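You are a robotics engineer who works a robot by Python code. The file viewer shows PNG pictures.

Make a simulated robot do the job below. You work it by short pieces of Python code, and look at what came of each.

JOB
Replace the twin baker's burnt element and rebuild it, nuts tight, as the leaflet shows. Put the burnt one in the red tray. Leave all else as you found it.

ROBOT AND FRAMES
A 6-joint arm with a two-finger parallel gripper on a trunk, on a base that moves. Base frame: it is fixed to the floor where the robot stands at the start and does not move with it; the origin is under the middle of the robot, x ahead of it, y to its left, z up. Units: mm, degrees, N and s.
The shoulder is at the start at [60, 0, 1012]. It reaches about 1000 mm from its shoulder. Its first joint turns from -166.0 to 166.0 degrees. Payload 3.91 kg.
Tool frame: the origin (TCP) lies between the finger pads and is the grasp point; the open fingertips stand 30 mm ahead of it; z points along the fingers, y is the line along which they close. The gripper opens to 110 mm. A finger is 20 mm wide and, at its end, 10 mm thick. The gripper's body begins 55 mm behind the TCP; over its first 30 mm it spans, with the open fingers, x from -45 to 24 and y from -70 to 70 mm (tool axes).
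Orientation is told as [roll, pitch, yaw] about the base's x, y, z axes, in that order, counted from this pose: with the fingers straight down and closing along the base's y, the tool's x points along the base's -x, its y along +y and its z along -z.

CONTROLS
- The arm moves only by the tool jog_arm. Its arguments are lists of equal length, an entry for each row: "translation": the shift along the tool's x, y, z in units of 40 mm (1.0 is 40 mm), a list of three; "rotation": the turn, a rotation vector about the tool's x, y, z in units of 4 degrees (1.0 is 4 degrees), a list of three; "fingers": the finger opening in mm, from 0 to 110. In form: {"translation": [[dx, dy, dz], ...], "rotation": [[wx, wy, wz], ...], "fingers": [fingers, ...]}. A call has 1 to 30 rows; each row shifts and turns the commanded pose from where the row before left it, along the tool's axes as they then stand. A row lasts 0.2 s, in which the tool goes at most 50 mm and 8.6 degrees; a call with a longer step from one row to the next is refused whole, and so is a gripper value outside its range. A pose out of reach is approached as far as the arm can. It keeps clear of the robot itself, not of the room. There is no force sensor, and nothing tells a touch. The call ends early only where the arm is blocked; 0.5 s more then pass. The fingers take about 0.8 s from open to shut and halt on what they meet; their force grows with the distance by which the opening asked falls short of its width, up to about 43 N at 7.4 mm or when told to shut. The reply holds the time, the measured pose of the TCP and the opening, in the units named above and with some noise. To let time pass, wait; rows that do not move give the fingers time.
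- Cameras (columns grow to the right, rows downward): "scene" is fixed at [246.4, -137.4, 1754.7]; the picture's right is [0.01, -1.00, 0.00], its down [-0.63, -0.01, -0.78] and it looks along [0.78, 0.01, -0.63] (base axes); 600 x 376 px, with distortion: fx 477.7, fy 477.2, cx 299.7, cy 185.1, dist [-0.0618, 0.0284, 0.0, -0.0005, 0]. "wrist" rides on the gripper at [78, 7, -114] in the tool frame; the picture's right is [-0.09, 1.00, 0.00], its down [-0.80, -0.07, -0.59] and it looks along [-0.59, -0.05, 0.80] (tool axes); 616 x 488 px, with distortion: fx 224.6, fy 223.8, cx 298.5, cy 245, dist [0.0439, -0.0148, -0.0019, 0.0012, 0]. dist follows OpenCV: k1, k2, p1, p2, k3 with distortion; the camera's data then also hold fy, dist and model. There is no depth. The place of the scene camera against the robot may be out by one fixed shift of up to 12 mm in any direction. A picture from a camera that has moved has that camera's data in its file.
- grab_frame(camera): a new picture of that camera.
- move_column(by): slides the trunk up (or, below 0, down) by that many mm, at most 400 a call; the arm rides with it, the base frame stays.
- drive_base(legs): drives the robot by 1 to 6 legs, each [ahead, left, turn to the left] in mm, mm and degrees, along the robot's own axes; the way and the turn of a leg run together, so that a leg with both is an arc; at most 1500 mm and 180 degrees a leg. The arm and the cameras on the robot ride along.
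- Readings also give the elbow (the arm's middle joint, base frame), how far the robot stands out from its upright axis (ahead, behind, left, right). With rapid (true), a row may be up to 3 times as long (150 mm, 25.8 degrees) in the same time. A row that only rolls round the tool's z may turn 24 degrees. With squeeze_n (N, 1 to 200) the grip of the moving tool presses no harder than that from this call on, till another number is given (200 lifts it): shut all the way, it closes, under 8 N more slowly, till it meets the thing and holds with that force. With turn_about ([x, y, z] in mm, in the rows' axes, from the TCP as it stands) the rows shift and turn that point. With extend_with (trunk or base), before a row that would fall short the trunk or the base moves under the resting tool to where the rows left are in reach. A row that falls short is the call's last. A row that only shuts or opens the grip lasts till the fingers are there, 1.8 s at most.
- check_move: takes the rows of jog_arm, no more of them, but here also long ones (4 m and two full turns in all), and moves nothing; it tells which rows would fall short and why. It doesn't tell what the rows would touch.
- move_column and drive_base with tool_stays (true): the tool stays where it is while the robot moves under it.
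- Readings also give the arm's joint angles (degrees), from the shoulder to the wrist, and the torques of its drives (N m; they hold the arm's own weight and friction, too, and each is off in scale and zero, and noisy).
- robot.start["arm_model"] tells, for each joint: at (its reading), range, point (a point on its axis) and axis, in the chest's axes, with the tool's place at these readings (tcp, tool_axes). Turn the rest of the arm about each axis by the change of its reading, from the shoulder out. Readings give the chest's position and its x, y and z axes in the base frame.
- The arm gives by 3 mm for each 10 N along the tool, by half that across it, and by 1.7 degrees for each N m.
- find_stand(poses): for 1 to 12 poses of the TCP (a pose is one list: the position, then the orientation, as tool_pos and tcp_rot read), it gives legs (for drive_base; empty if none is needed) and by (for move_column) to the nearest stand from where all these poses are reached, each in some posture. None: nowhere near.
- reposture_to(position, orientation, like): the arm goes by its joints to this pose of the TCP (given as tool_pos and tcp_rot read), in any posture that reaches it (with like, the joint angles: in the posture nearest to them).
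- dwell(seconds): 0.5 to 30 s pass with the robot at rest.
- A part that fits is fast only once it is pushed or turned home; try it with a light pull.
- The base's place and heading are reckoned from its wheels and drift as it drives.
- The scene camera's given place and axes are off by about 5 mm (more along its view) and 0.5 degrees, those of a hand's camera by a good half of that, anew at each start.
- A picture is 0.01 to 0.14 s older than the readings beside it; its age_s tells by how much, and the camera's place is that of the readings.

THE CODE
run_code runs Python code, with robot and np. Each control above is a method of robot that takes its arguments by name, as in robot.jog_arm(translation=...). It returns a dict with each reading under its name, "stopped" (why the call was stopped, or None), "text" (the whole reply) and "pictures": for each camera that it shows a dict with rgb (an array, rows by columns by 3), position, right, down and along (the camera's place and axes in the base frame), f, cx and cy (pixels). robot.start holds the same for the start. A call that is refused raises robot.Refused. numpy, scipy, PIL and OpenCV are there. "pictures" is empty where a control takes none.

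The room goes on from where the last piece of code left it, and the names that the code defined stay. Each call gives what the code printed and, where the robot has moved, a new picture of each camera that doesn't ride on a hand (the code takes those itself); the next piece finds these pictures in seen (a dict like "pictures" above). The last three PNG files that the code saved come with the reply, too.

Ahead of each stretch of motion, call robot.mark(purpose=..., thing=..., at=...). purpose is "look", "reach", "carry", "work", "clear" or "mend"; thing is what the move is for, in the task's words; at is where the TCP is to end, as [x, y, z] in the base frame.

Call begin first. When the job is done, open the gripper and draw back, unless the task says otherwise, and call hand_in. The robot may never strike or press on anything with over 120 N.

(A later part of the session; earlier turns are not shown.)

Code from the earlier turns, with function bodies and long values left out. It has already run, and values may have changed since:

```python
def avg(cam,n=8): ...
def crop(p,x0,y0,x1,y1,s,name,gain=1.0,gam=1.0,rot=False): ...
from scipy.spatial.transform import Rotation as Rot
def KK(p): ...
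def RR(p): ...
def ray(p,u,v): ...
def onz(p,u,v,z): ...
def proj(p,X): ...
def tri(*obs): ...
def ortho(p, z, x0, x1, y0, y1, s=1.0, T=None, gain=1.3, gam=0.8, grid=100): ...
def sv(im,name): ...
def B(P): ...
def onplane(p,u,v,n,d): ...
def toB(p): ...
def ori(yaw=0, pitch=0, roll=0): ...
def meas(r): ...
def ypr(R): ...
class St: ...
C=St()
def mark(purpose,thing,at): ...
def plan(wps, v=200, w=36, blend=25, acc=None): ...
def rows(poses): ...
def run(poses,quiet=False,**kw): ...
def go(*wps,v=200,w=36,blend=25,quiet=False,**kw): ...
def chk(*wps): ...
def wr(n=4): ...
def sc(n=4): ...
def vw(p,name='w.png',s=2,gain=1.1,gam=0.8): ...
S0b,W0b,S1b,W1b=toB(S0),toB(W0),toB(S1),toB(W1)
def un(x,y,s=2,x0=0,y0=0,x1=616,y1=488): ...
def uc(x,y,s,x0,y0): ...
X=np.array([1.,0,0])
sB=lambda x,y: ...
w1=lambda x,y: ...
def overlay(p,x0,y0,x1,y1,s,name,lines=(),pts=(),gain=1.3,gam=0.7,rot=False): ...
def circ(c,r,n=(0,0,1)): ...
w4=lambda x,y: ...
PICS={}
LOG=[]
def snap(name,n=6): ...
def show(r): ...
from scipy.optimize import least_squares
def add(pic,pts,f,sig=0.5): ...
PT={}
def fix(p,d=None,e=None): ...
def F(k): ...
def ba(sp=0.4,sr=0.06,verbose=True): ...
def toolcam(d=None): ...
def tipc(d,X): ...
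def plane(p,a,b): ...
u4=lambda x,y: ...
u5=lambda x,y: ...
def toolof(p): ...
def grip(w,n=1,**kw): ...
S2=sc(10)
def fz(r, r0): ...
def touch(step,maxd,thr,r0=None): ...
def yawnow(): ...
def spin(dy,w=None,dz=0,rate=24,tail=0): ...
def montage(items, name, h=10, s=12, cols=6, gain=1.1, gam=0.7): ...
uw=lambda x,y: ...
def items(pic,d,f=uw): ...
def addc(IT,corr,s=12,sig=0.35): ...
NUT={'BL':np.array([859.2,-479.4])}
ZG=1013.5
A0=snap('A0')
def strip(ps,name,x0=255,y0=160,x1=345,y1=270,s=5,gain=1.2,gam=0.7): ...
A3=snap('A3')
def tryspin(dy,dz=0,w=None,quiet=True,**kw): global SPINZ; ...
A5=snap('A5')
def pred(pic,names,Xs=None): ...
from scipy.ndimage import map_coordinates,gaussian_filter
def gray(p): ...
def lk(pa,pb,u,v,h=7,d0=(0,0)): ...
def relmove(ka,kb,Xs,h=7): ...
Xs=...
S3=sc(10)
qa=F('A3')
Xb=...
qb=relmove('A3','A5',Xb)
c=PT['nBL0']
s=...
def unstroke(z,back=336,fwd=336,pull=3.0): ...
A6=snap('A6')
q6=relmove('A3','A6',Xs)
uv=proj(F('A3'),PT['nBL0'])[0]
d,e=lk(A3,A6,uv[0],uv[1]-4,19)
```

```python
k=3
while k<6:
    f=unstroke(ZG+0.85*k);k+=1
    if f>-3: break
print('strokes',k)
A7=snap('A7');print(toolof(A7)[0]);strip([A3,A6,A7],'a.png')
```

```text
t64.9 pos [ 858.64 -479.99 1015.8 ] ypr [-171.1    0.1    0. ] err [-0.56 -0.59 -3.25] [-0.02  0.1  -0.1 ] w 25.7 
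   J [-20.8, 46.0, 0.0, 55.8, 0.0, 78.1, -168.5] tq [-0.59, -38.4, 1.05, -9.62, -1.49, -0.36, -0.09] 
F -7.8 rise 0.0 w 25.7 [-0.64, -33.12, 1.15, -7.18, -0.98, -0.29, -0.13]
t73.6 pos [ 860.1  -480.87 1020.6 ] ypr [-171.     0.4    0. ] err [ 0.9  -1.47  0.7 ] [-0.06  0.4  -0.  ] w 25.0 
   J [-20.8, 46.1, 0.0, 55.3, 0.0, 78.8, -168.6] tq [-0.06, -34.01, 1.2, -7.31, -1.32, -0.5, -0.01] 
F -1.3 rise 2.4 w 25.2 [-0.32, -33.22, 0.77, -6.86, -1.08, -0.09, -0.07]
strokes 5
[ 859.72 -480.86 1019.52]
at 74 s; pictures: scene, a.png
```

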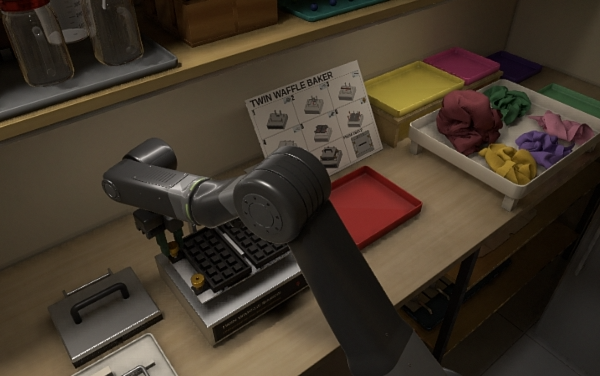

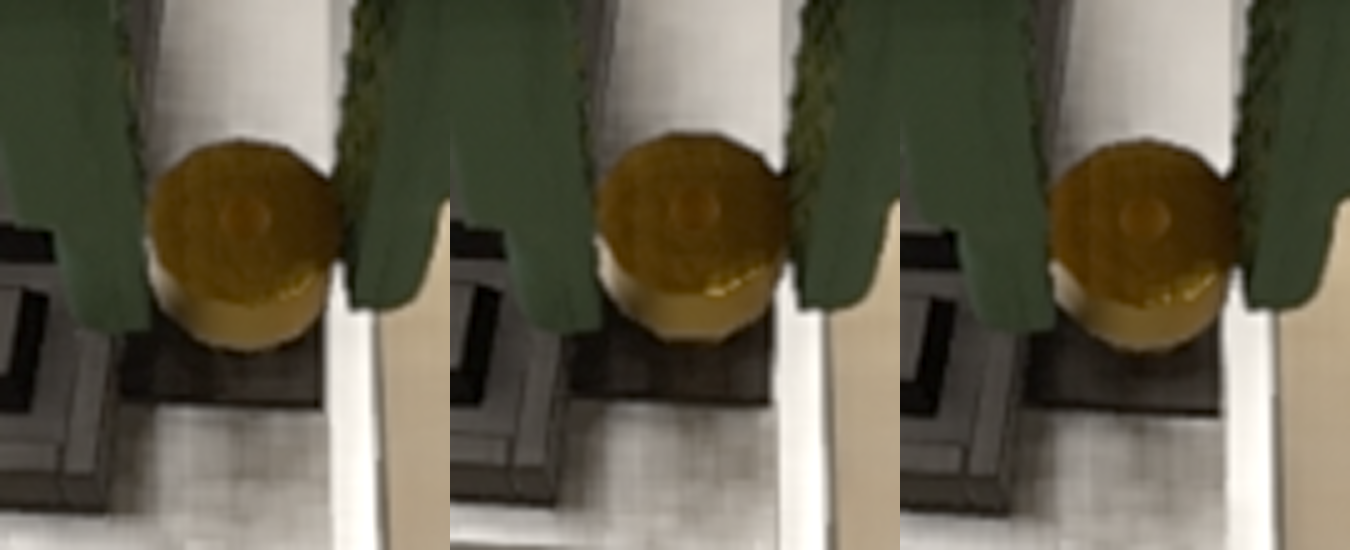

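```python
def plany(wps,v=200,w=110,blend=25):
    P=[C.p.copy()];Y=[yawnow()];Ws=[C.w];Vs=[]
    for wp in wps:
        wp=list(wp)+[None]*(4-len(wp))
        P.append(np.array(wp[0],float) if wp[0] is not None else P[-1]);Y.append(wp[1] if wp[1] is not None else Y[-1]);Ws.append(wp[2] if wp[2] is not None else Ws[-1]);Vs.append(wp[3] or v)
    T=[0]
    for i in range(len(wps)): T.append(T[-1]+max(np.linalg.norm(P[i+1]-P[i])/Vs[i],abs(Y[i+1]-Y[i])/w,0.05))
    T=np.array(T);P=np.array(P);n=max(1,int(np.ceil(T[-1]/0.2)));out=[]
    for t in np.arange(1,n+1)/n*T[-1]:
        p=np.array([np.interp(t,T,P[:,k]) for k in range(3)])
        for i in range(1,len(T)-1):
            if not blend: break
            v0=(P[i]-P[i-1])/(T[i]-T[i-1]);v1=(P[i+1]-P[i])/(T[i+1]-T[i])
            h=min(blend/max(np.linalg.norm(v0),np.linalg.norm(v1),1e-6),(T[i]-T[i-1])/2,(T[i+1]-T[i])/2)
            if abs(t-T[i])<h: p=p+(v1-v0)*(h-abs(t-T[i]))**2/(4*h)
        out.append((p,Rot.from_euler('z',np.interp(t,T,Y)-Y[0],degrees=True).as_matrix()@C.R,float(np.interp(t,T,Ws))))
    return out
FASTROLL=True
def goy(*wps,v=200,w=110,blend=25,quiet=False,**kw):
    global FASTROLL
    if FASTROLL:
        try: return run(plany(wps,v,w,blend),quiet,**kw)
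        except robot.Refused as e: print('refused',e);FASTROLL=False
    return run(plany(wps,v,min(w,42),blend),quiet,**kw)
mark('carry','back left nut',[770,-402,895])
r0=C.last
r=goy(([*NUT['BL'],1052],None,0,50));print(fz(r,r0))
A8=snap('A8');strip([A7,A8],'a.png',y0=130,y1=270);S4=sc(6);crop(S4,140,210,240,310,10,'b.png',1.8,0.6)
```

```text
t74.8 pos [ 859.82 -479.77 1052.8 ] ypr [-171.2    0.2    0. ] err [ 0.62 -0.37  0.8 ] [-0.03  0.2  -0.2 ] w 25.0 
   J [-20.9, 44.6, 0.0, 52.3, -0.1, 83.2, -168.3] tq [-0.17, -32.93, 0.69, -7.44, -0.99, -0.03, -0.1] 
0.7853574371931827
at 75 s; pictures: scene, a.png, b.png
```

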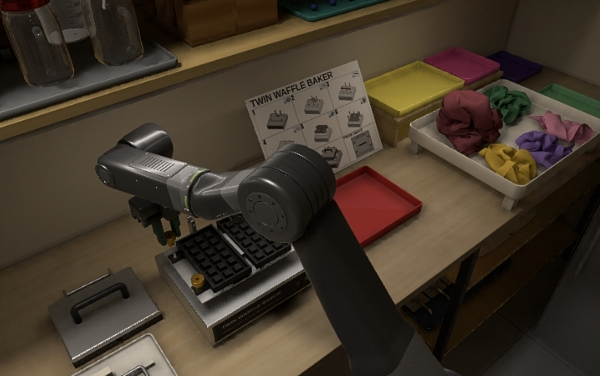

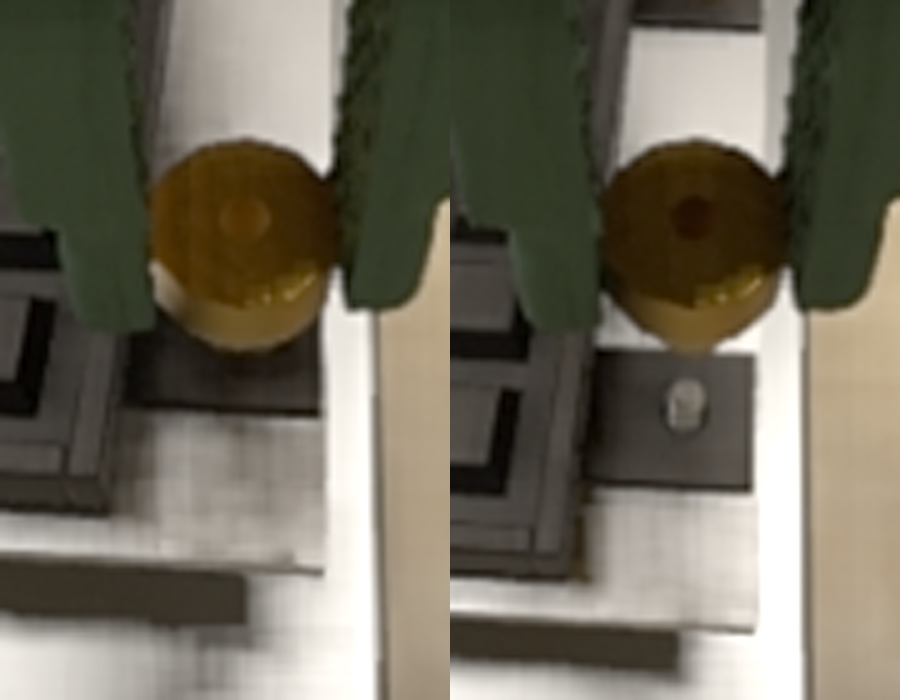

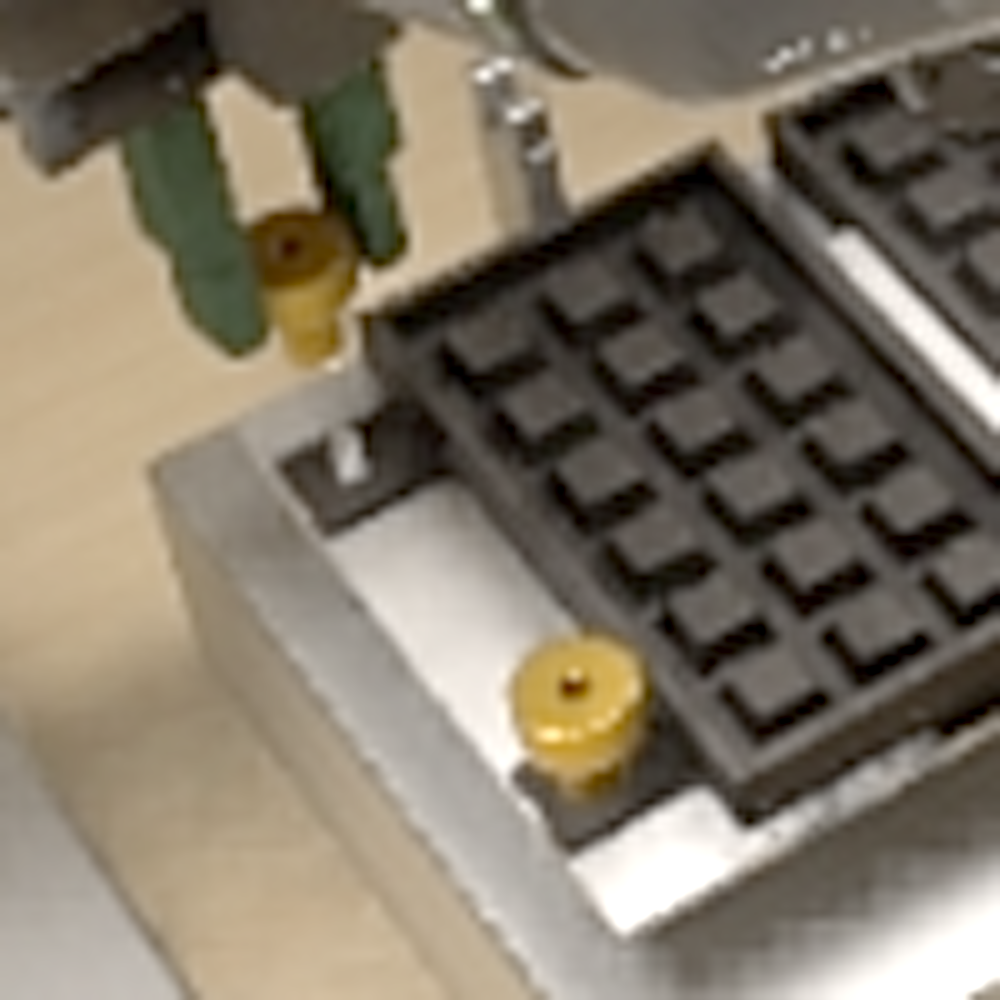

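```python
NP={'BL':np.array([770,-400.])}
goy(([790,-410,1040],50),([*NP['BL'],965],-90),([*NP['BL'],912],-90,None,120),([*NP['BL'],900],-90,None,50),blend=30)
B0=snap('B0');crop(B0,0,0,616,340,2.0,'w.png',1.1,0.7,rot=True)
touch(1.5,12,3.5)
```

```text
refused row 1 steps farther than a row can; nothing moved
t83.2 pos [ 769.19 -399.49  899.7 ] ypr [-89.9   0.1  -0.2] err [-0.81  0.51 -0.3 ] [-0.1  0.2  0.1] w 25.0 
   J [-31.6, 47.3, 0.0, 74.9, -0.1, 57.9, 121.2] tq [-0.18, -31.18, 0.9, -4.74, -0.86, -0.14, -0.21] 
z 898.5 dz 1.2 F -1.0 [-0.39, -30.96, 1.02, -5.66, -0.86, -0.01, -0.1] 25.0
z 897.0 dz 0.3 F -0.9 [-0.24, -31.91, 1.33, -4.84, -0.91, -0.13, -0.1] 25.0
z 895.5 dz 1.6 F 1.1 [-0.23, -29.66, 0.79, -5.13, -0.7, -0.18, -0.17] 25.0
z 894.0 dz 3.1 F 5.2 [0.3, -26.85, 0.28, -4.39, -0.62, -0.33, -0.12] 25.0
at 85 s; pictures: scene, w.png
```

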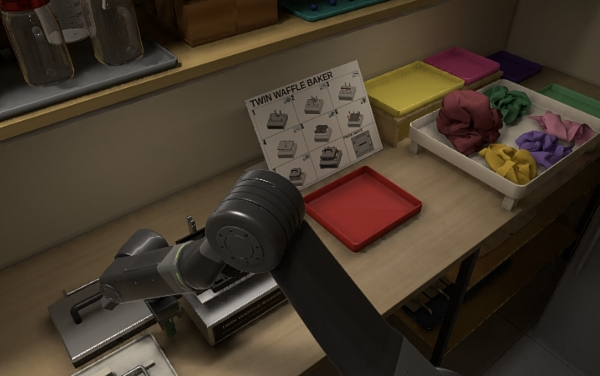

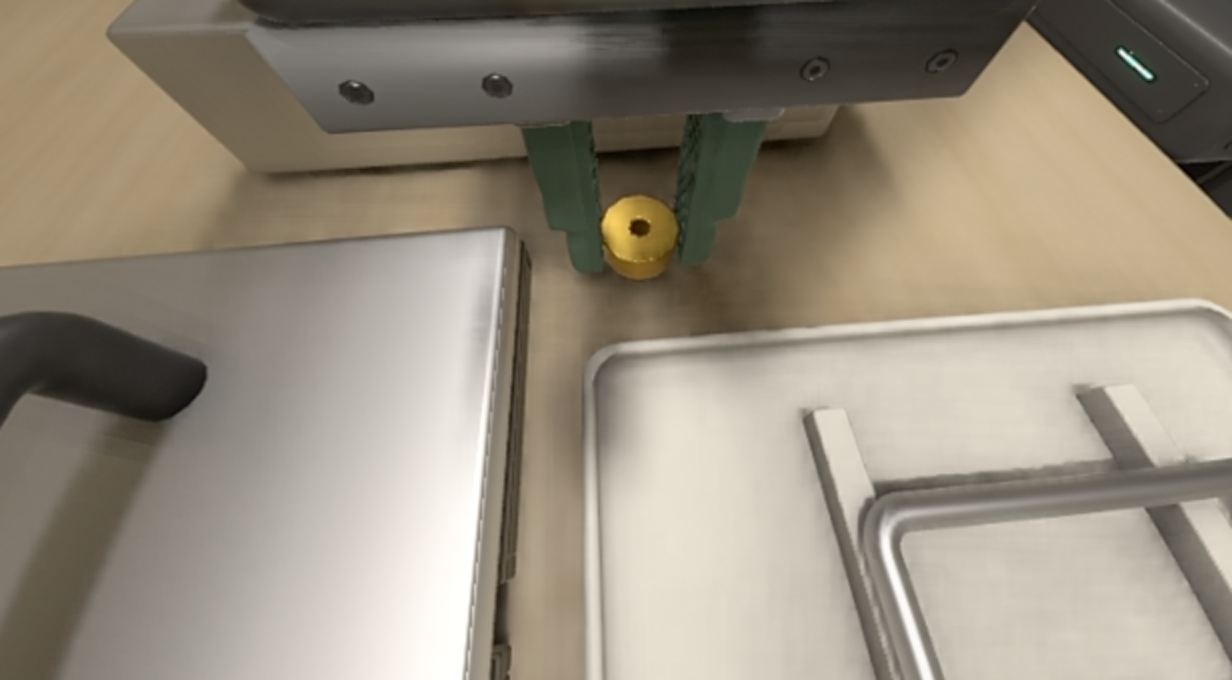

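```python
ZN=895.8
mark('clear','back left nut',[*NP['BL'],950])
grip(39,quiet=True)
B1=snap('B1')
NUT['FL']=np.array([749.6,-480.5])
mark('reach','front left nut',[*NUT['FL'],ZG])
goy(([*NP['BL'],960],-90,None,150),([765,-415,1045],-115),([*NUT['FL'],1045],-138),([*NUT['FL'],1034],-143,None,60),blend=25)
B2=snap('B2');crop(B2,0,0,616,340,2.0,'w.png',1.1,0.7,rot=True);strip([B0,B1,B2],'a.png')
def nutxy(k,guess,z=995.8):
    return montage([(k,'nut',*proj(F(k),[*guess,z])[0])],'m.png',h=25,s=12,cols=1)
overlay(F('B2'),270,170,325,240,12,'b.png',[circ([749.4,-481.6,995.8],13),circ([749.4,-481.6,995.8],3),circ([749.4,-481.6,983.8],13)],rot=True)
```

```text
t88.0 pos [ 750.96 -481.45 1033.7 ] ypr [-143.1    0.3   -0.2] err [ 1.36 -0.95 -0.3 ] [-0.02  0.36 -0.1 ] w 39.0 
   J [-24.9, 32.2, 0.0, 76.3, 0.0, 71.6, 167.7] tq [-1.01, -25.17, 1.12, -6.21, -1.01, -0.02, -0.19]
at 88 s; pictures: scene, w.png, a.png, b.png
```

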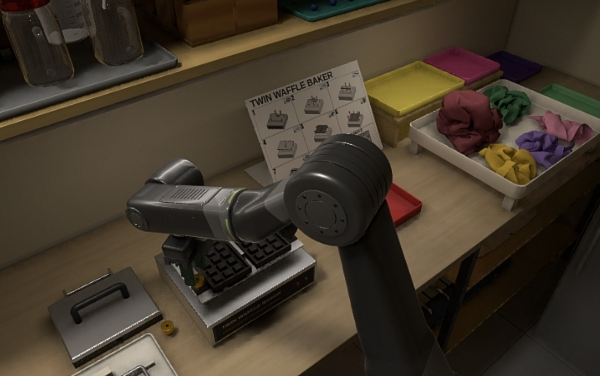

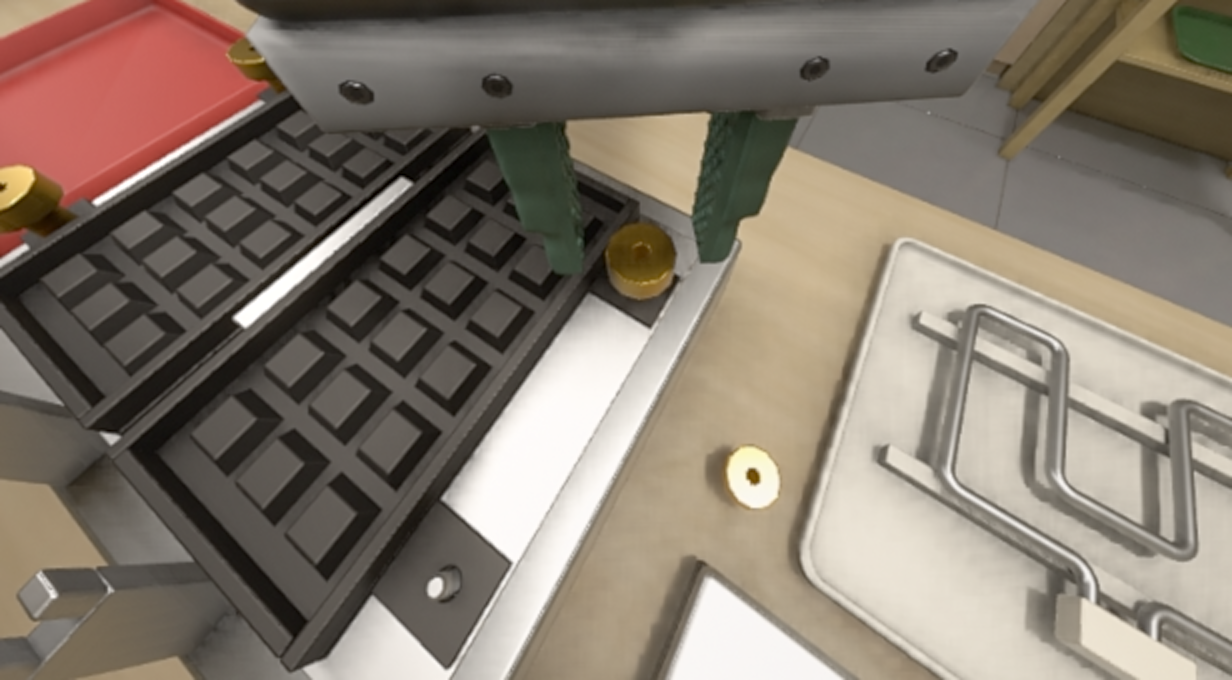

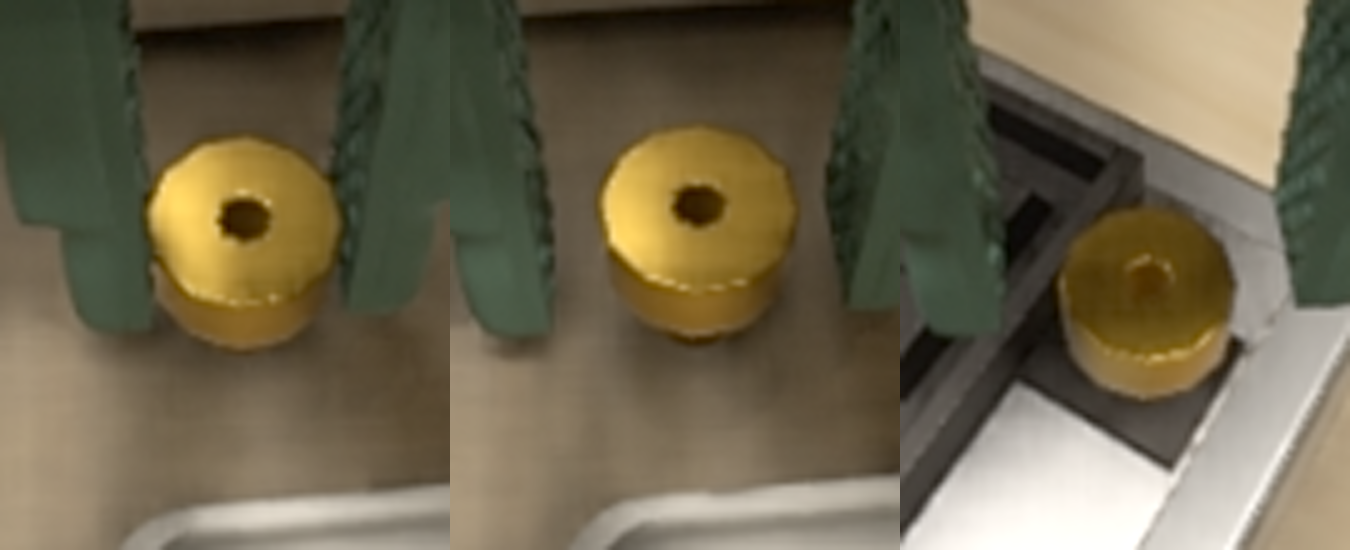

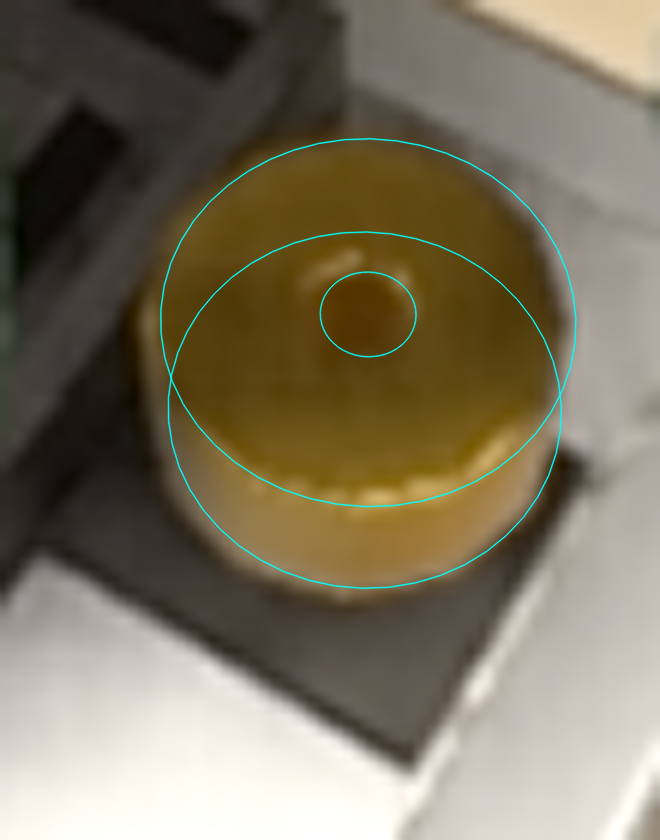

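```python
from scipy.spatial import ConvexHull
def TP(k):
    q=toolcam();q['rgb']=PICS[k]['rgb'];return q
def goldness(p):
    a=p['rgb'].astype(float);R,G,Bl=a[...,0],a[...,1],a[...,2]
    return np.clip((R-Bl)/(R+Bl+10),0,0.42)*np.clip((R/(G+1)-0.85)/0.15,0,1)
def fitnut(k,zt,xy=(0,0),name=None):
    q=TP(k);g=goldness(q);xy=np.array(xy,float)
    t=np.linspace(0,2*np.pi,72,endpoint=False);ring=np.c_[np.cos(t),np.sin(t),0*t]*12.8
    M=np.vstack([ring+[0,0,zt+0.4],ring+[0,0,zt+11.8]])
    for rng in(5,3,2,2):
        uv=proj(q,M+[*xy,0]);h=ConvexHull(uv).vertices;P=uv[h];tn=np.roll(P,-1,0)-np.roll(P,1,0);n=np.c_[tn[:,1],-tn[:,0]];n/=np.linalg.norm(n,axis=1)[:,None]
        s=np.arange(-rng,rng+.01,0.1);prof=map_coordinates(g,[P[:,1,None]+n[:,1,None]*s,P[:,0,None]+n[:,0,None]*s],order=1)
        d=np.clip(-np.gradient(prof,axis=1),0,None)**2;wt=d.sum(1);off=(d*s).sum(1)/(wt+1e-12);ok=wt>0.15*np.median(wt)
        f=lambda x:((((proj(q,M[h]+[x[0],x[1],0])-P)*n).sum(1)+x[2]-off)[ok])
        r=least_squares(f,[*xy,0],loss='soft_l1',f_scale=0.3);xy=r.x[:2]
    p,R=PICS[k]['cmd'];wpos=p+R@np.array([*xy,zt])
    print(k,'tool',xy,'grow %.2f rms %.2f'%(r.x[2],r.fun.std()),'-> cmd',wpos)
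    if name:
        c=proj(q,[*xy,zt])[0].astype(int)
        overlay(q,c[0]-30,c[1]-35,c[0]+30,c[1]+30,10,name,[circ([*xy,zt],13),circ([*xy,zt],3),circ([*xy,zt+12],13)],rot=True)
    return wpos[:2]
for k in('N0','N1','A0','A1','A2','A3'): fitnut(k,PICS[k]['cmd'][0][2]-995.5)
fitnut('B2',1034-995.5,name='a.png')
```

```text
N0 tool [-0.49  0.14] grow 0.09 rms 0.51 -> cmd [ 858.49 -479.86  995.5 ]
N1 tool [0.69 1.18] grow 0.56 rms 0.42 -> cmd [ 859.22 -480.61  995.5 ]
A0 tool [0.8  0.31] grow 0.68 rms 0.36 -> cmd [ 860.04 -479.23  995.5 ]
A1 tool [-0.25  0.23] grow 0.73 rms 0.50 -> cmd [ 859.12 -479.73  995.5 ]
A2 tool [-0.7  0. ] grow 1.20 rms 0.58 -> cmd [ 858.95 -480.06  995.5 ]
A3 tool [1.09 0.46] grow 0.71 rms 0.53 -> cmd [ 860.35 -479.69  995.5 ]
B2 tool [-1.89 -0.44] grow 0.37 rms 0.52 -> cmd [ 747.83 -481.28  995.5 ]
at 88 s; pictures: a.png
```

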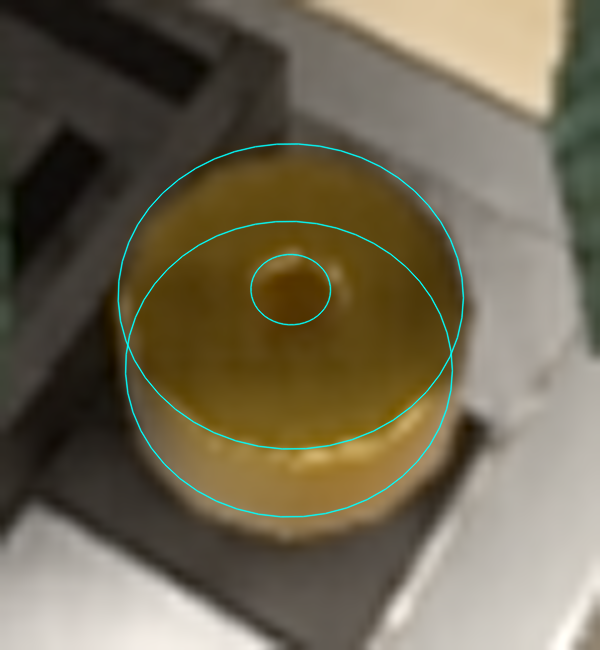

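```python
NUT['FL']=np.array([748.6,-480.5])
go(([*NUT['FL'],ZG],None,39),v=60,quiet=True)
B3=snap('B3')
r0=grip(0)
B4=snap('B4')
mark('work','front left nut',[*NUT['FL'],ZG+5])
r=tryspin(336,0.9,quiet=False);print(fz(r,r0))
B5=snap('B5')
for k in(1,2,3): unstroke(ZG+0.85*k,pull=1.0)
B6=snap('B6');strip([A0,B3,B4,B5,B6],'a.png',s=3.5)
```

```text
t89.5 pos [ 749.06 -481.62 1014.9 ] ypr [-142.9    0.3    0. ] err [ 0.46 -1.12  1.4 ] [-0.18  0.24  0.1 ] w 25.9 
   J [-25.0, 33.3, 0.0, 78.2, 0.0, 68.7, 167.6] tq [-0.94, -25.91, 0.9, -5.98, -0.76, -0.03, -0.13] 
t93.0 pos [ 748.5  -481.69 1015.4 ] ypr [-167.    -0.1    0. ] err [-0.1  -1.19  1.  ] [ 0.02 -0.1   0.  ] w 25.9 
   J [-25.0, 33.1, 0.0, 78.4, -0.1, 68.3, -168.4] tq [-1.85, -26.8, 0.88, -5.66, -0.69, -0.05, -0.01] 
-0.3547805568509779
t101.3 pos [ 747.59 -481.24 1017.5 ] ypr [-167.1    0.1    0.1] err [-1.01 -0.74  2.15] [-0.12  0.08 -0.1 ] w 25.0 
   J [-25.0, 33.1, 0.0, 78.2, 0.0, 68.8, -168.3] tq [-1.41, -25.42, 1.09, -6.17, -0.6, -0.11, -0.03] 
F 0.2 rise 2.0 w 25.4 [-0.89, -25.39, 0.62, -6.3, -0.7, 0.03, -0.07]
t109.8 pos [ 749.   -480.56 1018.  ] ypr [-167.1   -0.2    0.1] err [ 0.4  -0.06  1.8 ] [-0.05 -0.22 -0.1 ] w 25.2 
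   J [-25.0, 32.9, 0.0, 78.2, -0.2, 68.8, -168.3] tq [-2.08, -29.07, 0.71, -6.93, -0.87, 0.1, -0.16] 
F -3.9 rise 0.8 w 25.1 [-1.06, -26.62, 0.89, -5.97, -0.81, -0.11, -0.03]
t118.5 pos [ 748.76 -480.38 1020.5 ] ypr [-167.    -0.3    0. ] err [0.16 0.12 3.45] [ 0.07 -0.29  0.  ] w 25.9 
   J [-25.0, 32.8, 0.0, 78.0, -0.2, 68.8, -168.3] tq [-1.46, -26.46, 0.91, -6.08, -0.68, 0.05, -0.05] 
F -1.0 rise 2.9 w 25.9 [-1.81, -25.56, 1.03, -5.97, -0.68, -0.07, -0.07]
at 119 s; pictures: scene, a.png
```

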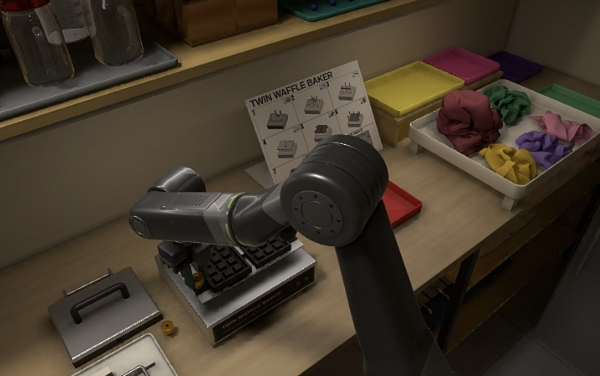

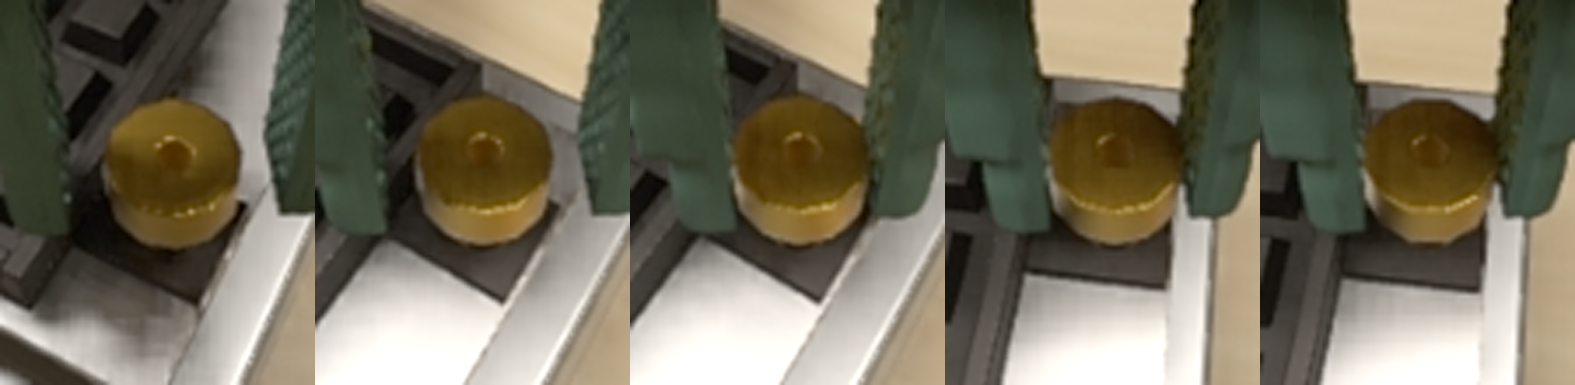

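```python
def laststroke(z,segs=(120,72,72,72),pull=3.5,back=336):
    grip(39,quiet=True);tryspin(-back,z-C.p[2]);r0=grip(0,quiet=True);tot=0
    for i,a in enumerate(segs):
        r=tryspin(a,pull if i==0 else 0.2);tot+=a;f=fz(r,r0);print('turned',tot,'F %.1f'%f,'dz %.1f'%(meas(r)[0][2]-C.p[2]),r['joint torques'])
        if f>-3.5: return True
    return False
print(laststroke(ZG+3.4),yawnow())
B7=snap('B7');strip([B6,B7],'a.png',s=3.5)
```

```text
turned 120 F -0.6 dz 2.2 [-0.6, -25.28, 1.22, -6.17, -0.87, -0.03, -0.03]
True -23.00000000000006
at 125 s; pictures: scene, a.png
```

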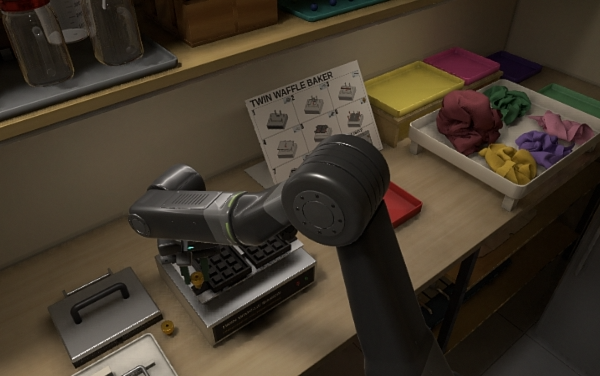

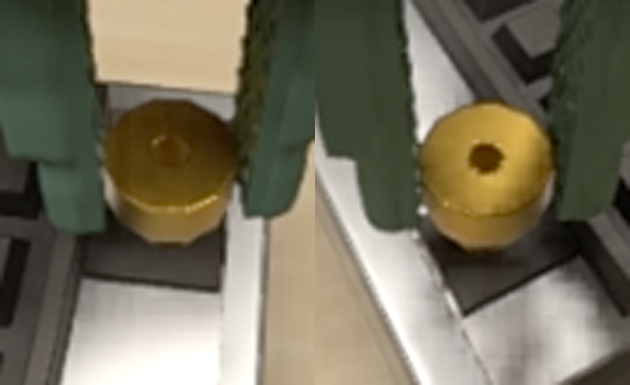

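```python
NP['FL']=np.array([700,-400.])
mark('carry','front left nut',[*NP['FL'],ZN])
r0=C.last
r=goy(([*NUT['FL'],1032],None,0,60),quiet=True);print(fz(r,r0))
assert fz(r,r0)>-4
goy(([*NUT['FL'],1042],None,0,100),([708,-408,1035],-55),([*NP['FL'],955],-90),([*NP['FL'],912],-90,None,120),([*NP['FL'],898],-90,None,50),blend=25)
B8=snap('B8')
touch(1.5,7.5,2.5)
strip([B0,B8],'a.png',s=3.5)
```

```text
0.5510556989765568
t128.7 pos [ 698.99 -399.07  900.7 ] ypr [-89.9   0.2  -0.1] err [-1.01  0.93  2.7 ] [-0.2  0.1  0.1] w 25.5 
   J [-35.9, 41.0, 0.0, 87.4, -0.3, 51.7, 125.4] tq [-0.1, -28.02, 1.04, -4.78, -0.77, -0.06, -0.13] 
z 896.5 dz 3.6 F 3.5 [0.22, -25.65, 0.67, -4.37, -0.71, -0.21, -0.14] 25.5
at 129 s; pictures: scene, a.png
```

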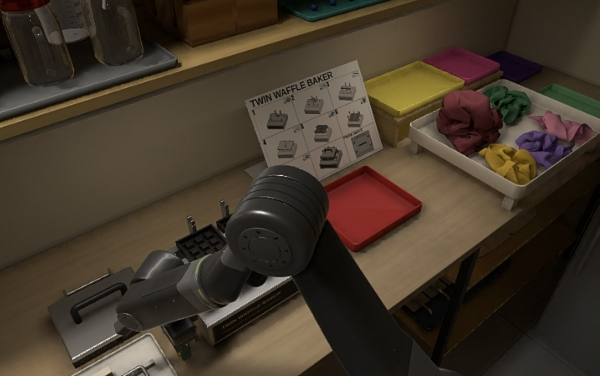

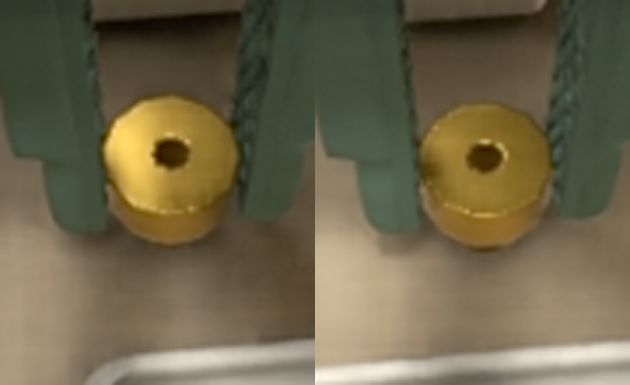

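```python
mark('clear','front left nut',[*NP['FL'],950])
grip(39,quiet=True)
B9=snap('B9')
NUT['FR']=np.array([751.3,-716.7])
mark('reach','front right nut',[*NUT['FR'],ZG])
goy(([*NP['FL'],960],-90,None,150),([706,-415,1045],-105),([*NUT['FR'],1048],-164),([*NUT['FR'],1034],-169.5,None,60),blend=25,v=220)
C0=snap('C0');crop(C0,0,0,616,340,2.0,'w.png',1.1,0.7,rot=True)
def nutov(k,zt,xy=(0,0),name='a.png'):
    q=TP(k);c=proj(q,[0,0,zt])[0].astype(int)
    overlay(q,c[0]-30,c[1]-35,c[0]+30,c[1]+30,12,name,[circ([*xy,zt],12.8),circ([*xy,zt],3),circ([*xy,zt+13.5],12.8)],[[*xy,zt]],rot=True)
def nutpx(k,zt,dx,dy,s=12):
    # dx,dy: offset of the nut from the drawn centre in the turned overlay
    q=TP(k);c=proj(q,[0,0,zt])[0];X_=onz(q,c[0]-dx/s,c[1]-dy/s,zt);p,R=PICS[k]['cmd'];print('tool',X_,'cmd',p+R@X_);return (p+R@X_)[:2]
nutov('C0',38.8);nutov('B3',18.3,name='b.png')
```

```text
t133.6 pos [ 751.82 -719.09 1036.5 ] ypr [-169.7   -0.1   -0.1] err [ 0.52 -2.39  2.5 ] [ 0.12 -0.08 -0.2 ] w 38.4 
   J [1.8, 30.1, 0.0, 79.1, 0.2, 70.7, 167.4] tq [-1.11, -23.33, 0.91, -6.79, -0.98, -0.04, -0.08]
at 134 s; pictures: scene, w.png, a.png, b.png
```

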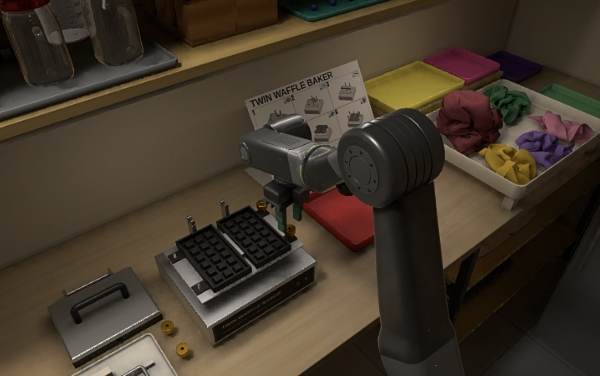

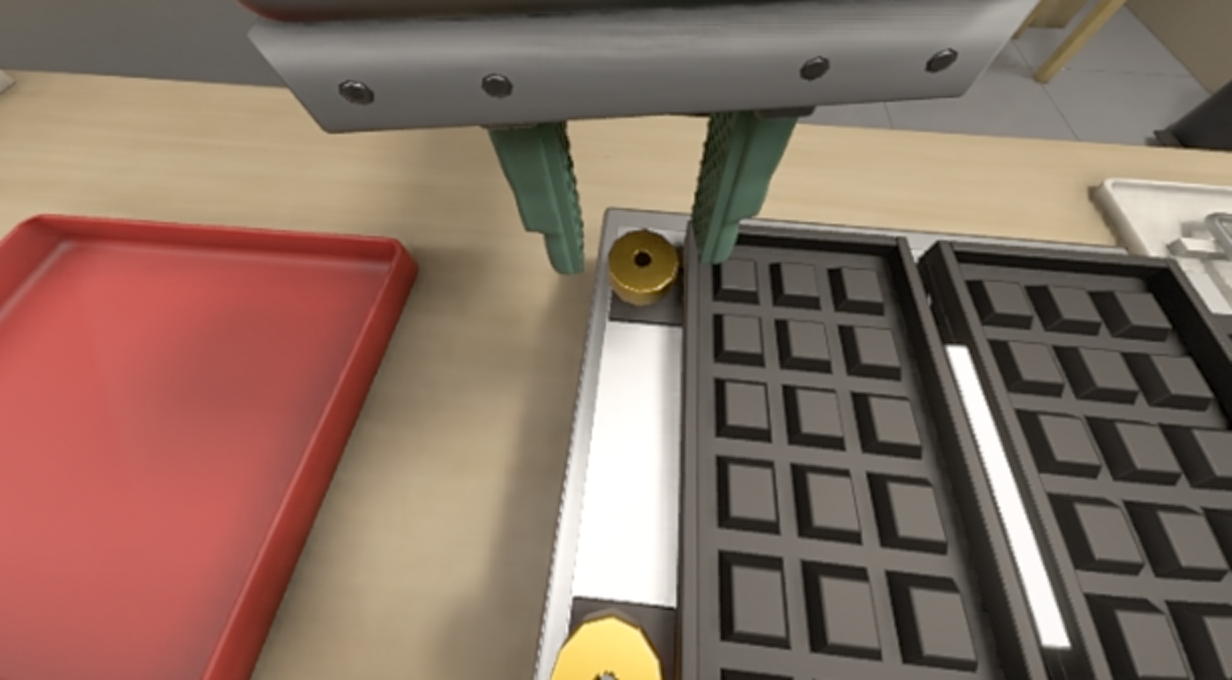

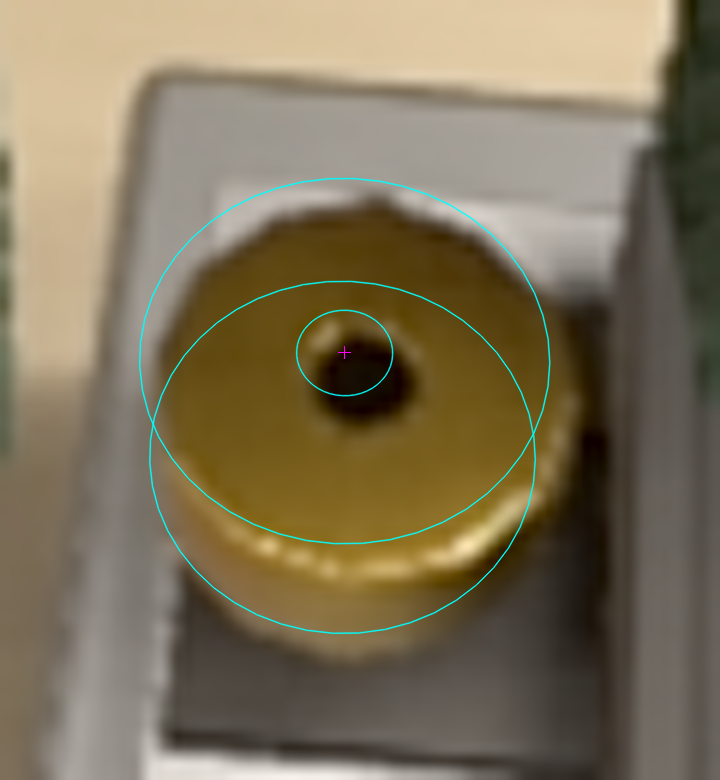

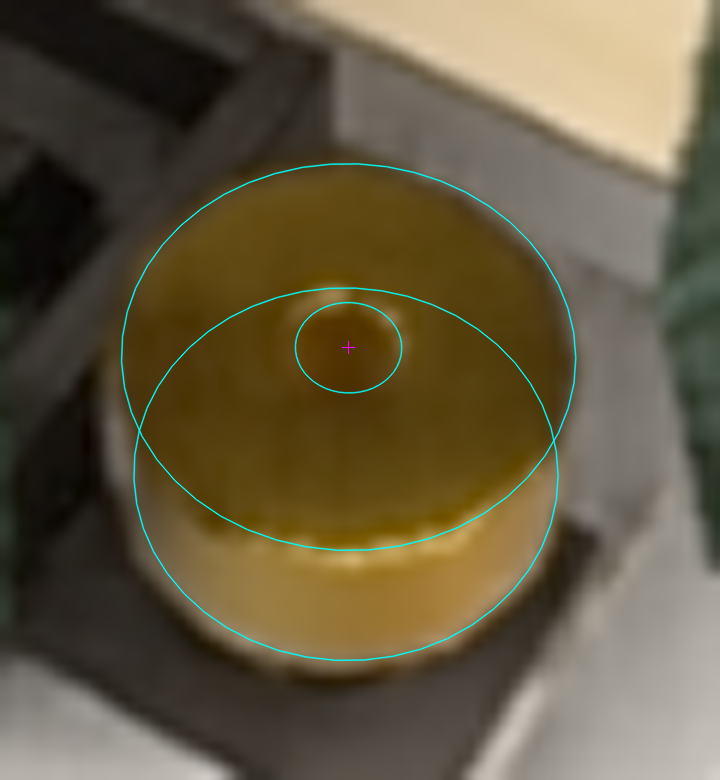

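```python
nutpx('C0',39.8,21,25)
NUT['FR']=np.array([752.1,-715.2])
go(([*NUT['FR'],ZG-0.5],None,39),v=60)
C1=snap('C1');nutov('C1',18.3)
```

```text
tool [ 1.85 -1.14 39.8 ] cmd [ 752.91 -715.24  994.2 ]
t135.1 pos [ 752.64 -716.56 1017.8 ] ypr [-169.7   -0.1   -0.2] err [ 0.54 -1.36  4.8 ] [ 0.21 -0.06 -0.2 ] w 38.4 
   J [1.5, 31.6, 0.0, 80.4, 0.2, 67.9, 167.6] tq [-0.78, -25.2, 1.18, -5.74, -0.96, -0.06, -0.11]
at 135 s; pictures: scene, a.png
```

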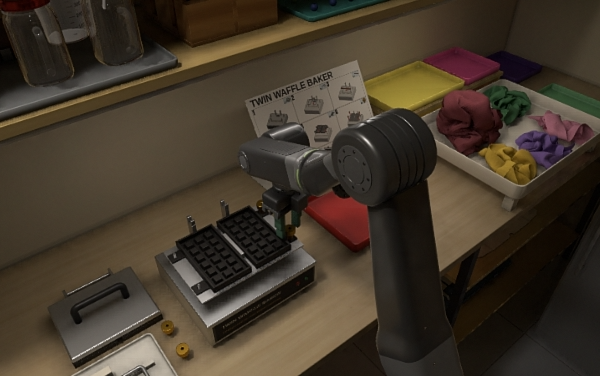

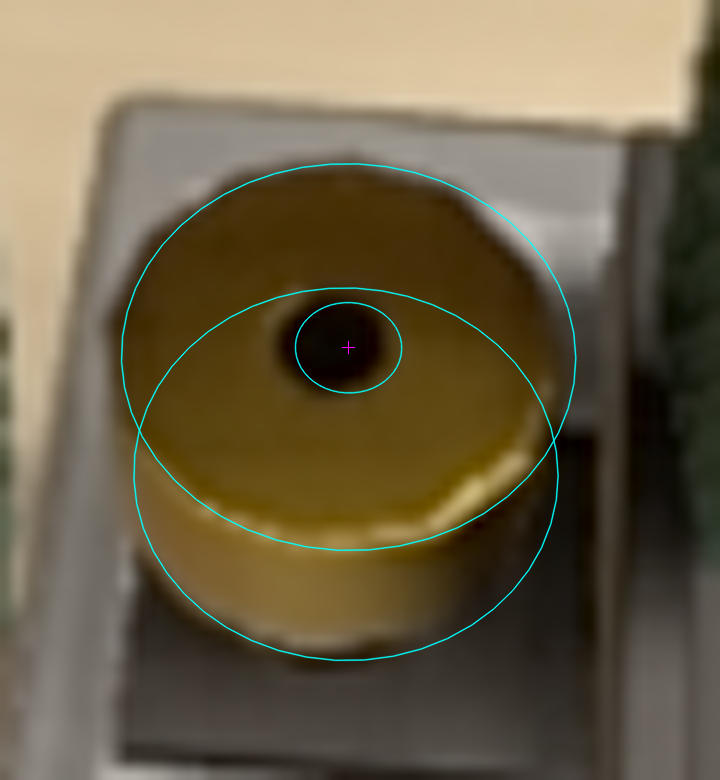

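```python
print(C.last['text'])
for k in('N1','A0','A8','B0','B2','B3','B6','B8','C0','C1'):
    p=PICS[k];print(k,'cam-cmd',toolof(p)[0]-p['cmd'][0],'meas-cmd',p['meas'][0]-p['cmd'][0])
AM=robot.start['arm_model']
def fk(J):
    T=np.eye(4)
    for i in range(7):
        a=np.array(AM['axis'][i]);
        if np.linalg.norm(a)<.5: continue
        R=Rot.from_rotvec(a/np.linalg.norm(a)*np.radians(J[i]-AM['at'][i])).as_matrix();M=np.eye(4);M[:3,:3]=R;M[:3,3]=np.array(AM['point'][i])-R@AM['point'][i];T=T@M
    return T[:3,:3]@AM['tcp']+T[:3,3]
for l in LOG: print(l[0],l[1],'fkz-cmd %.1f'%(fk(l[6])[2]+1011.4-l[1][2]),'meas-cmd %.1f'%(l[3][2]-l[1][2]))
IT=pred('C0',['finBL','finBR','sheetFR','baseFR','nBR0'])+pred('C1',['finBL','finBR','sheetFR','baseFR'])
montage(IT,'a.png',cols=5)
```

```text
clock: 135.1
tool_pos: [1033.7, -106.7, 1017.8]
tcp_rot: [-0.2, 0.1, -132.0]
width: 38.4
joint angles: [1.5, 31.6, 0.0, 80.4, 0.2, 67.9, 167.6]
joint torques: [-0.78, -25.2, 1.18, -5.74, -0.96, -0.06, -0.11]
elbow: [737.4, -238.9, 1403.6]
joints allow a turn about the tool's z of: [0.0, -340.0]
trunk travel left (down, up): [-427.0, 113.0]
robot x, y, heading: [546.2, -382.9, 37.2]
stands out: [659.0, 280.0, 280.0, 280.0]
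chest position: [544.8, -380.3, 1011.5]
chest axes: [[0.7958, 0.6055, -0.0011], [-0.6055, 0.7958, 0.0001], [0.001, 0.0006, 1.0]]
N1 cam-cmd [-0.19 -1.27  0.71] meas-cmd [ 0.54 -0.93 -0.8 ]
A0 cam-cmd [-1.01 -2.35 -0.25] meas-cmd [-1.46 -1.92  0.3 ]
A8 cam-cmd [ 0.36 -1.31  1.37] meas-cmd [ 0.62 -0.37  0.8 ]
B0 cam-cmd [-0.32 -0.39 -0.05] meas-cmd [-0.81  0.51 -0.3 ]
B2 cam-cmd [ 1.58 -1.8   0.47] meas-cmd [ 1.36 -0.95 -0.3 ]
B3 cam-cmd [ 0.85 -1.67  1.46] meas-cmd [ 0.16 -1.02  1.2 ]
B6 cam-cmd [ 1.6  -1.8   2.31] meas-cmd [0.16 0.12 3.45]
B8 cam-cmd [-1.04 -1.3   2.72] meas-cmd [-1.01  0.93  2.7 ]
C0 cam-cmd [-0.49 -3.26  2.95] meas-cmd [ 0.52 -2.39  2.5 ]
C1 cam-cmd [ 1.12 -1.9   3.66] meas-cmd [ 0.54 -1.36  4.8 ]
14.2 [ 806. -601. 1100.] fkz-cmd 1.3 meas-cmd 0.0
15.1 [ 805.8 -599.  1058. ] fkz-cmd 0.6 meas-cmd -1.0
15.9 [ 805.8 -599.  1058. ] fkz-cmd 0.6 meas-cmd -0.7
17.3 [ 805.8 -599.  1100. ] fkz-cmd 1.4 meas-cmd 0.4
21.4 [ 895. -305.  937.] fkz-cmd 2.7 meas-cmd 0.7
27.9 [ 858. -480. 1085.] fkz-cmd 2.6 meas-cmd 0.6
32.0 [ 858. -480. 1037.] fkz-cmd 0.5 meas-cmd -0.8
33.1 [ 859.2 -479.4 1013.5] fkz-cmd 0.9 meas-cmd 0.3
34.1 [ 859.2 -479.4 1013.5] fkz-cmd 0.8 meas-cmd 0.5
35.3 [ 859.2 -479.4 1013.5] fkz-cmd 0.8 meas-cmd 0.6
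38.2 [ 859.2 -479.4 1013.5] fkz-cmd 1.7 meas-cmd 1.7
38.6 [ 859.2 -479.4 1017.5] fkz-cmd -1.9 meas-cmd -2.3
47.9 [ 859.2 -479.4 1018.7] fkz-cmd -2.8 meas-cmd -3.9
56.3 [ 859.2 -479.4 1018. ] fkz-cmd -0.3 meas-cmd -1.0
64.9 [ 859.2  -479.4  1019.05] fkz-cmd -0.3 meas-cmd -3.2
73.6 [ 859.2 -479.4 1019.9] fkz-cmd 0.8 meas-cmd 0.7
74.8 [ 859.2 -479.4 1052. ] fkz-cmd 3.1 meas-cmd 0.8
83.2 [ 770. -400.  900.] fkz-cmd 0.8 meas-cmd -0.3
88.0 [ 749.6 -480.5 1034. ] fkz-cmd 1.5 meas-cmd -0.3
89.5 [ 748.6 -480.5 1013.5] fkz-cmd 1.5 meas-cmd 1.4
93.0 [ 748.6 -480.5 1014.4] fkz-cmd 1.4 meas-cmd 1.0
101.3 [ 748.6  -480.5  1015.35] fkz-cmd 1.4 meas-cmd 2.1
109.8 [ 748.6 -480.5 1016.2] fkz-cmd 2.6 meas-cmd 1.8
118.5 [ 748.6  -480.5  1017.05] fkz-cmd 3.7 meas-cmd 3.5
128.7 [ 700. -400.  898.] fkz-cmd 3.3 meas-cmd 2.7
133.6 [ 751.3 -716.7 1034. ] fkz-cmd 4.0 meas-cmd 2.5
135.1 [ 752.1 -715.2 1013. ] fkz-cmd 4.8 meas-cmd 4.8
at 135 s; pictures: a.png
```

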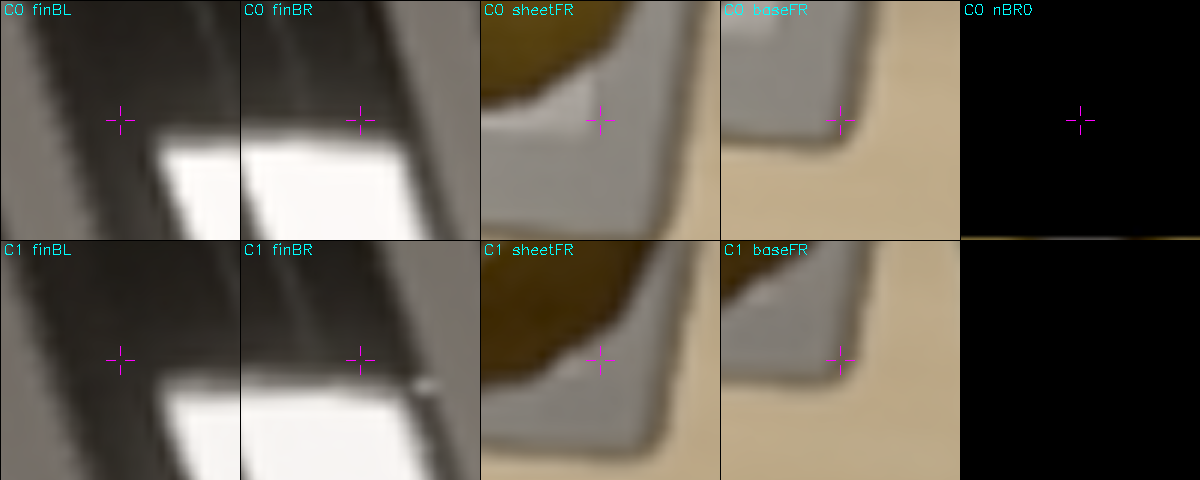

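```python
def sync(k=None,g=1.0):
    ps=[meas(C.last)[0]];Rs=[meas(C.last)[1]]
    if k is not None: p,R=toolof(PICS[k]);ps.append(p);Rs.append(R)
    d=(np.mean(ps,0)-C.p)*g;C.p=C.p+d
    e=np.mean([Rot.from_matrix(R@C.R.T).as_rotvec() for R in Rs],0)*g*0.5;C.R=Rot.from_rotvec(e).as_matrix()@C.R
    print('sync',d,np.degrees(e))
C.p=np.array([752.9,-716.8,1016.8])
NUT['BL']=np.array([859.0,-480.5]);NUT['FL']=np.array([749.2,-481.6]);NUT['FR']=np.array([751.4,-718.0]);NUT['BR']=np.array([861.5,-716.9])
NP['BL']=np.array([769.5,-400.]);NP['FL']=np.array([699.,-400.])
go(([*NUT['FR'],ZG],None,39),v=60)
C2=snap('C2')
r0=grip(0)
mark('work','front right nut',[*NUT['FR'],ZG+5])
r=tryspin(168,0.45,quiet=False);C3=snap('C3');r=tryspin(168,0.45,quiet=False);print(fz(r,r0))
C4=snap('C4');strip([B3,C2,C3,C4],'a.png',s=4)
```

```text
t135.8 pos [ 752.13 -718.19 1014.6 ] ypr [-169.7   -0.    -0.2] err [ 0.73 -0.19  1.1 ] [ 0.2   0.04 -0.2 ] w 38.4 
   J [1.7, 31.7, 0.0, 80.8, 0.2, 67.5, 167.4] tq [0.1, -25.47, 0.97, -5.75, -0.91, -0.12, -0.14] 
t136.5 pos [ 751.96 -719.07 1015.  ] ypr [-169.7   -0.    -0.2] err [ 0.56 -1.07  1.5 ] [ 0.2   0.04 -0.2 ] w 25.4 
   J [1.7, 31.7, 0.0, 80.7, 0.2, 67.6, 167.5] tq [-0.01, -25.07, 0.76, -6.26, -0.82, -0.01, -0.2] 
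t138.6 pos [ 750.29 -717.15 1016.3 ] ypr [-1.1 -0.2  0. ] err [-1.11  0.85  2.35] [0.  0.2 0.4] w 25.2 
   J [1.6, 31.6, 0.0, 80.9, 0.0, 67.7, -1.0] tq [-0.23, -22.83, 0.98, -6.67, -0.94, -0.43, -0.17] 
t140.5 pos [ 750.5  -717.69 1015.8 ] ypr [166.6  -0.2   0.3] err [-0.9   0.31  1.4 ] [-0.34 -0.12  0.1 ] w 24.8 
   J [1.5, 31.4, 0.0, 81.1, -0.3, 67.1, -168.4] tq [-2.1, -23.52, 1.09, -4.73, -0.38, 0.17, -0.18] 
3.9521674776251388
at 141 s; pictures: scene, a.png
```

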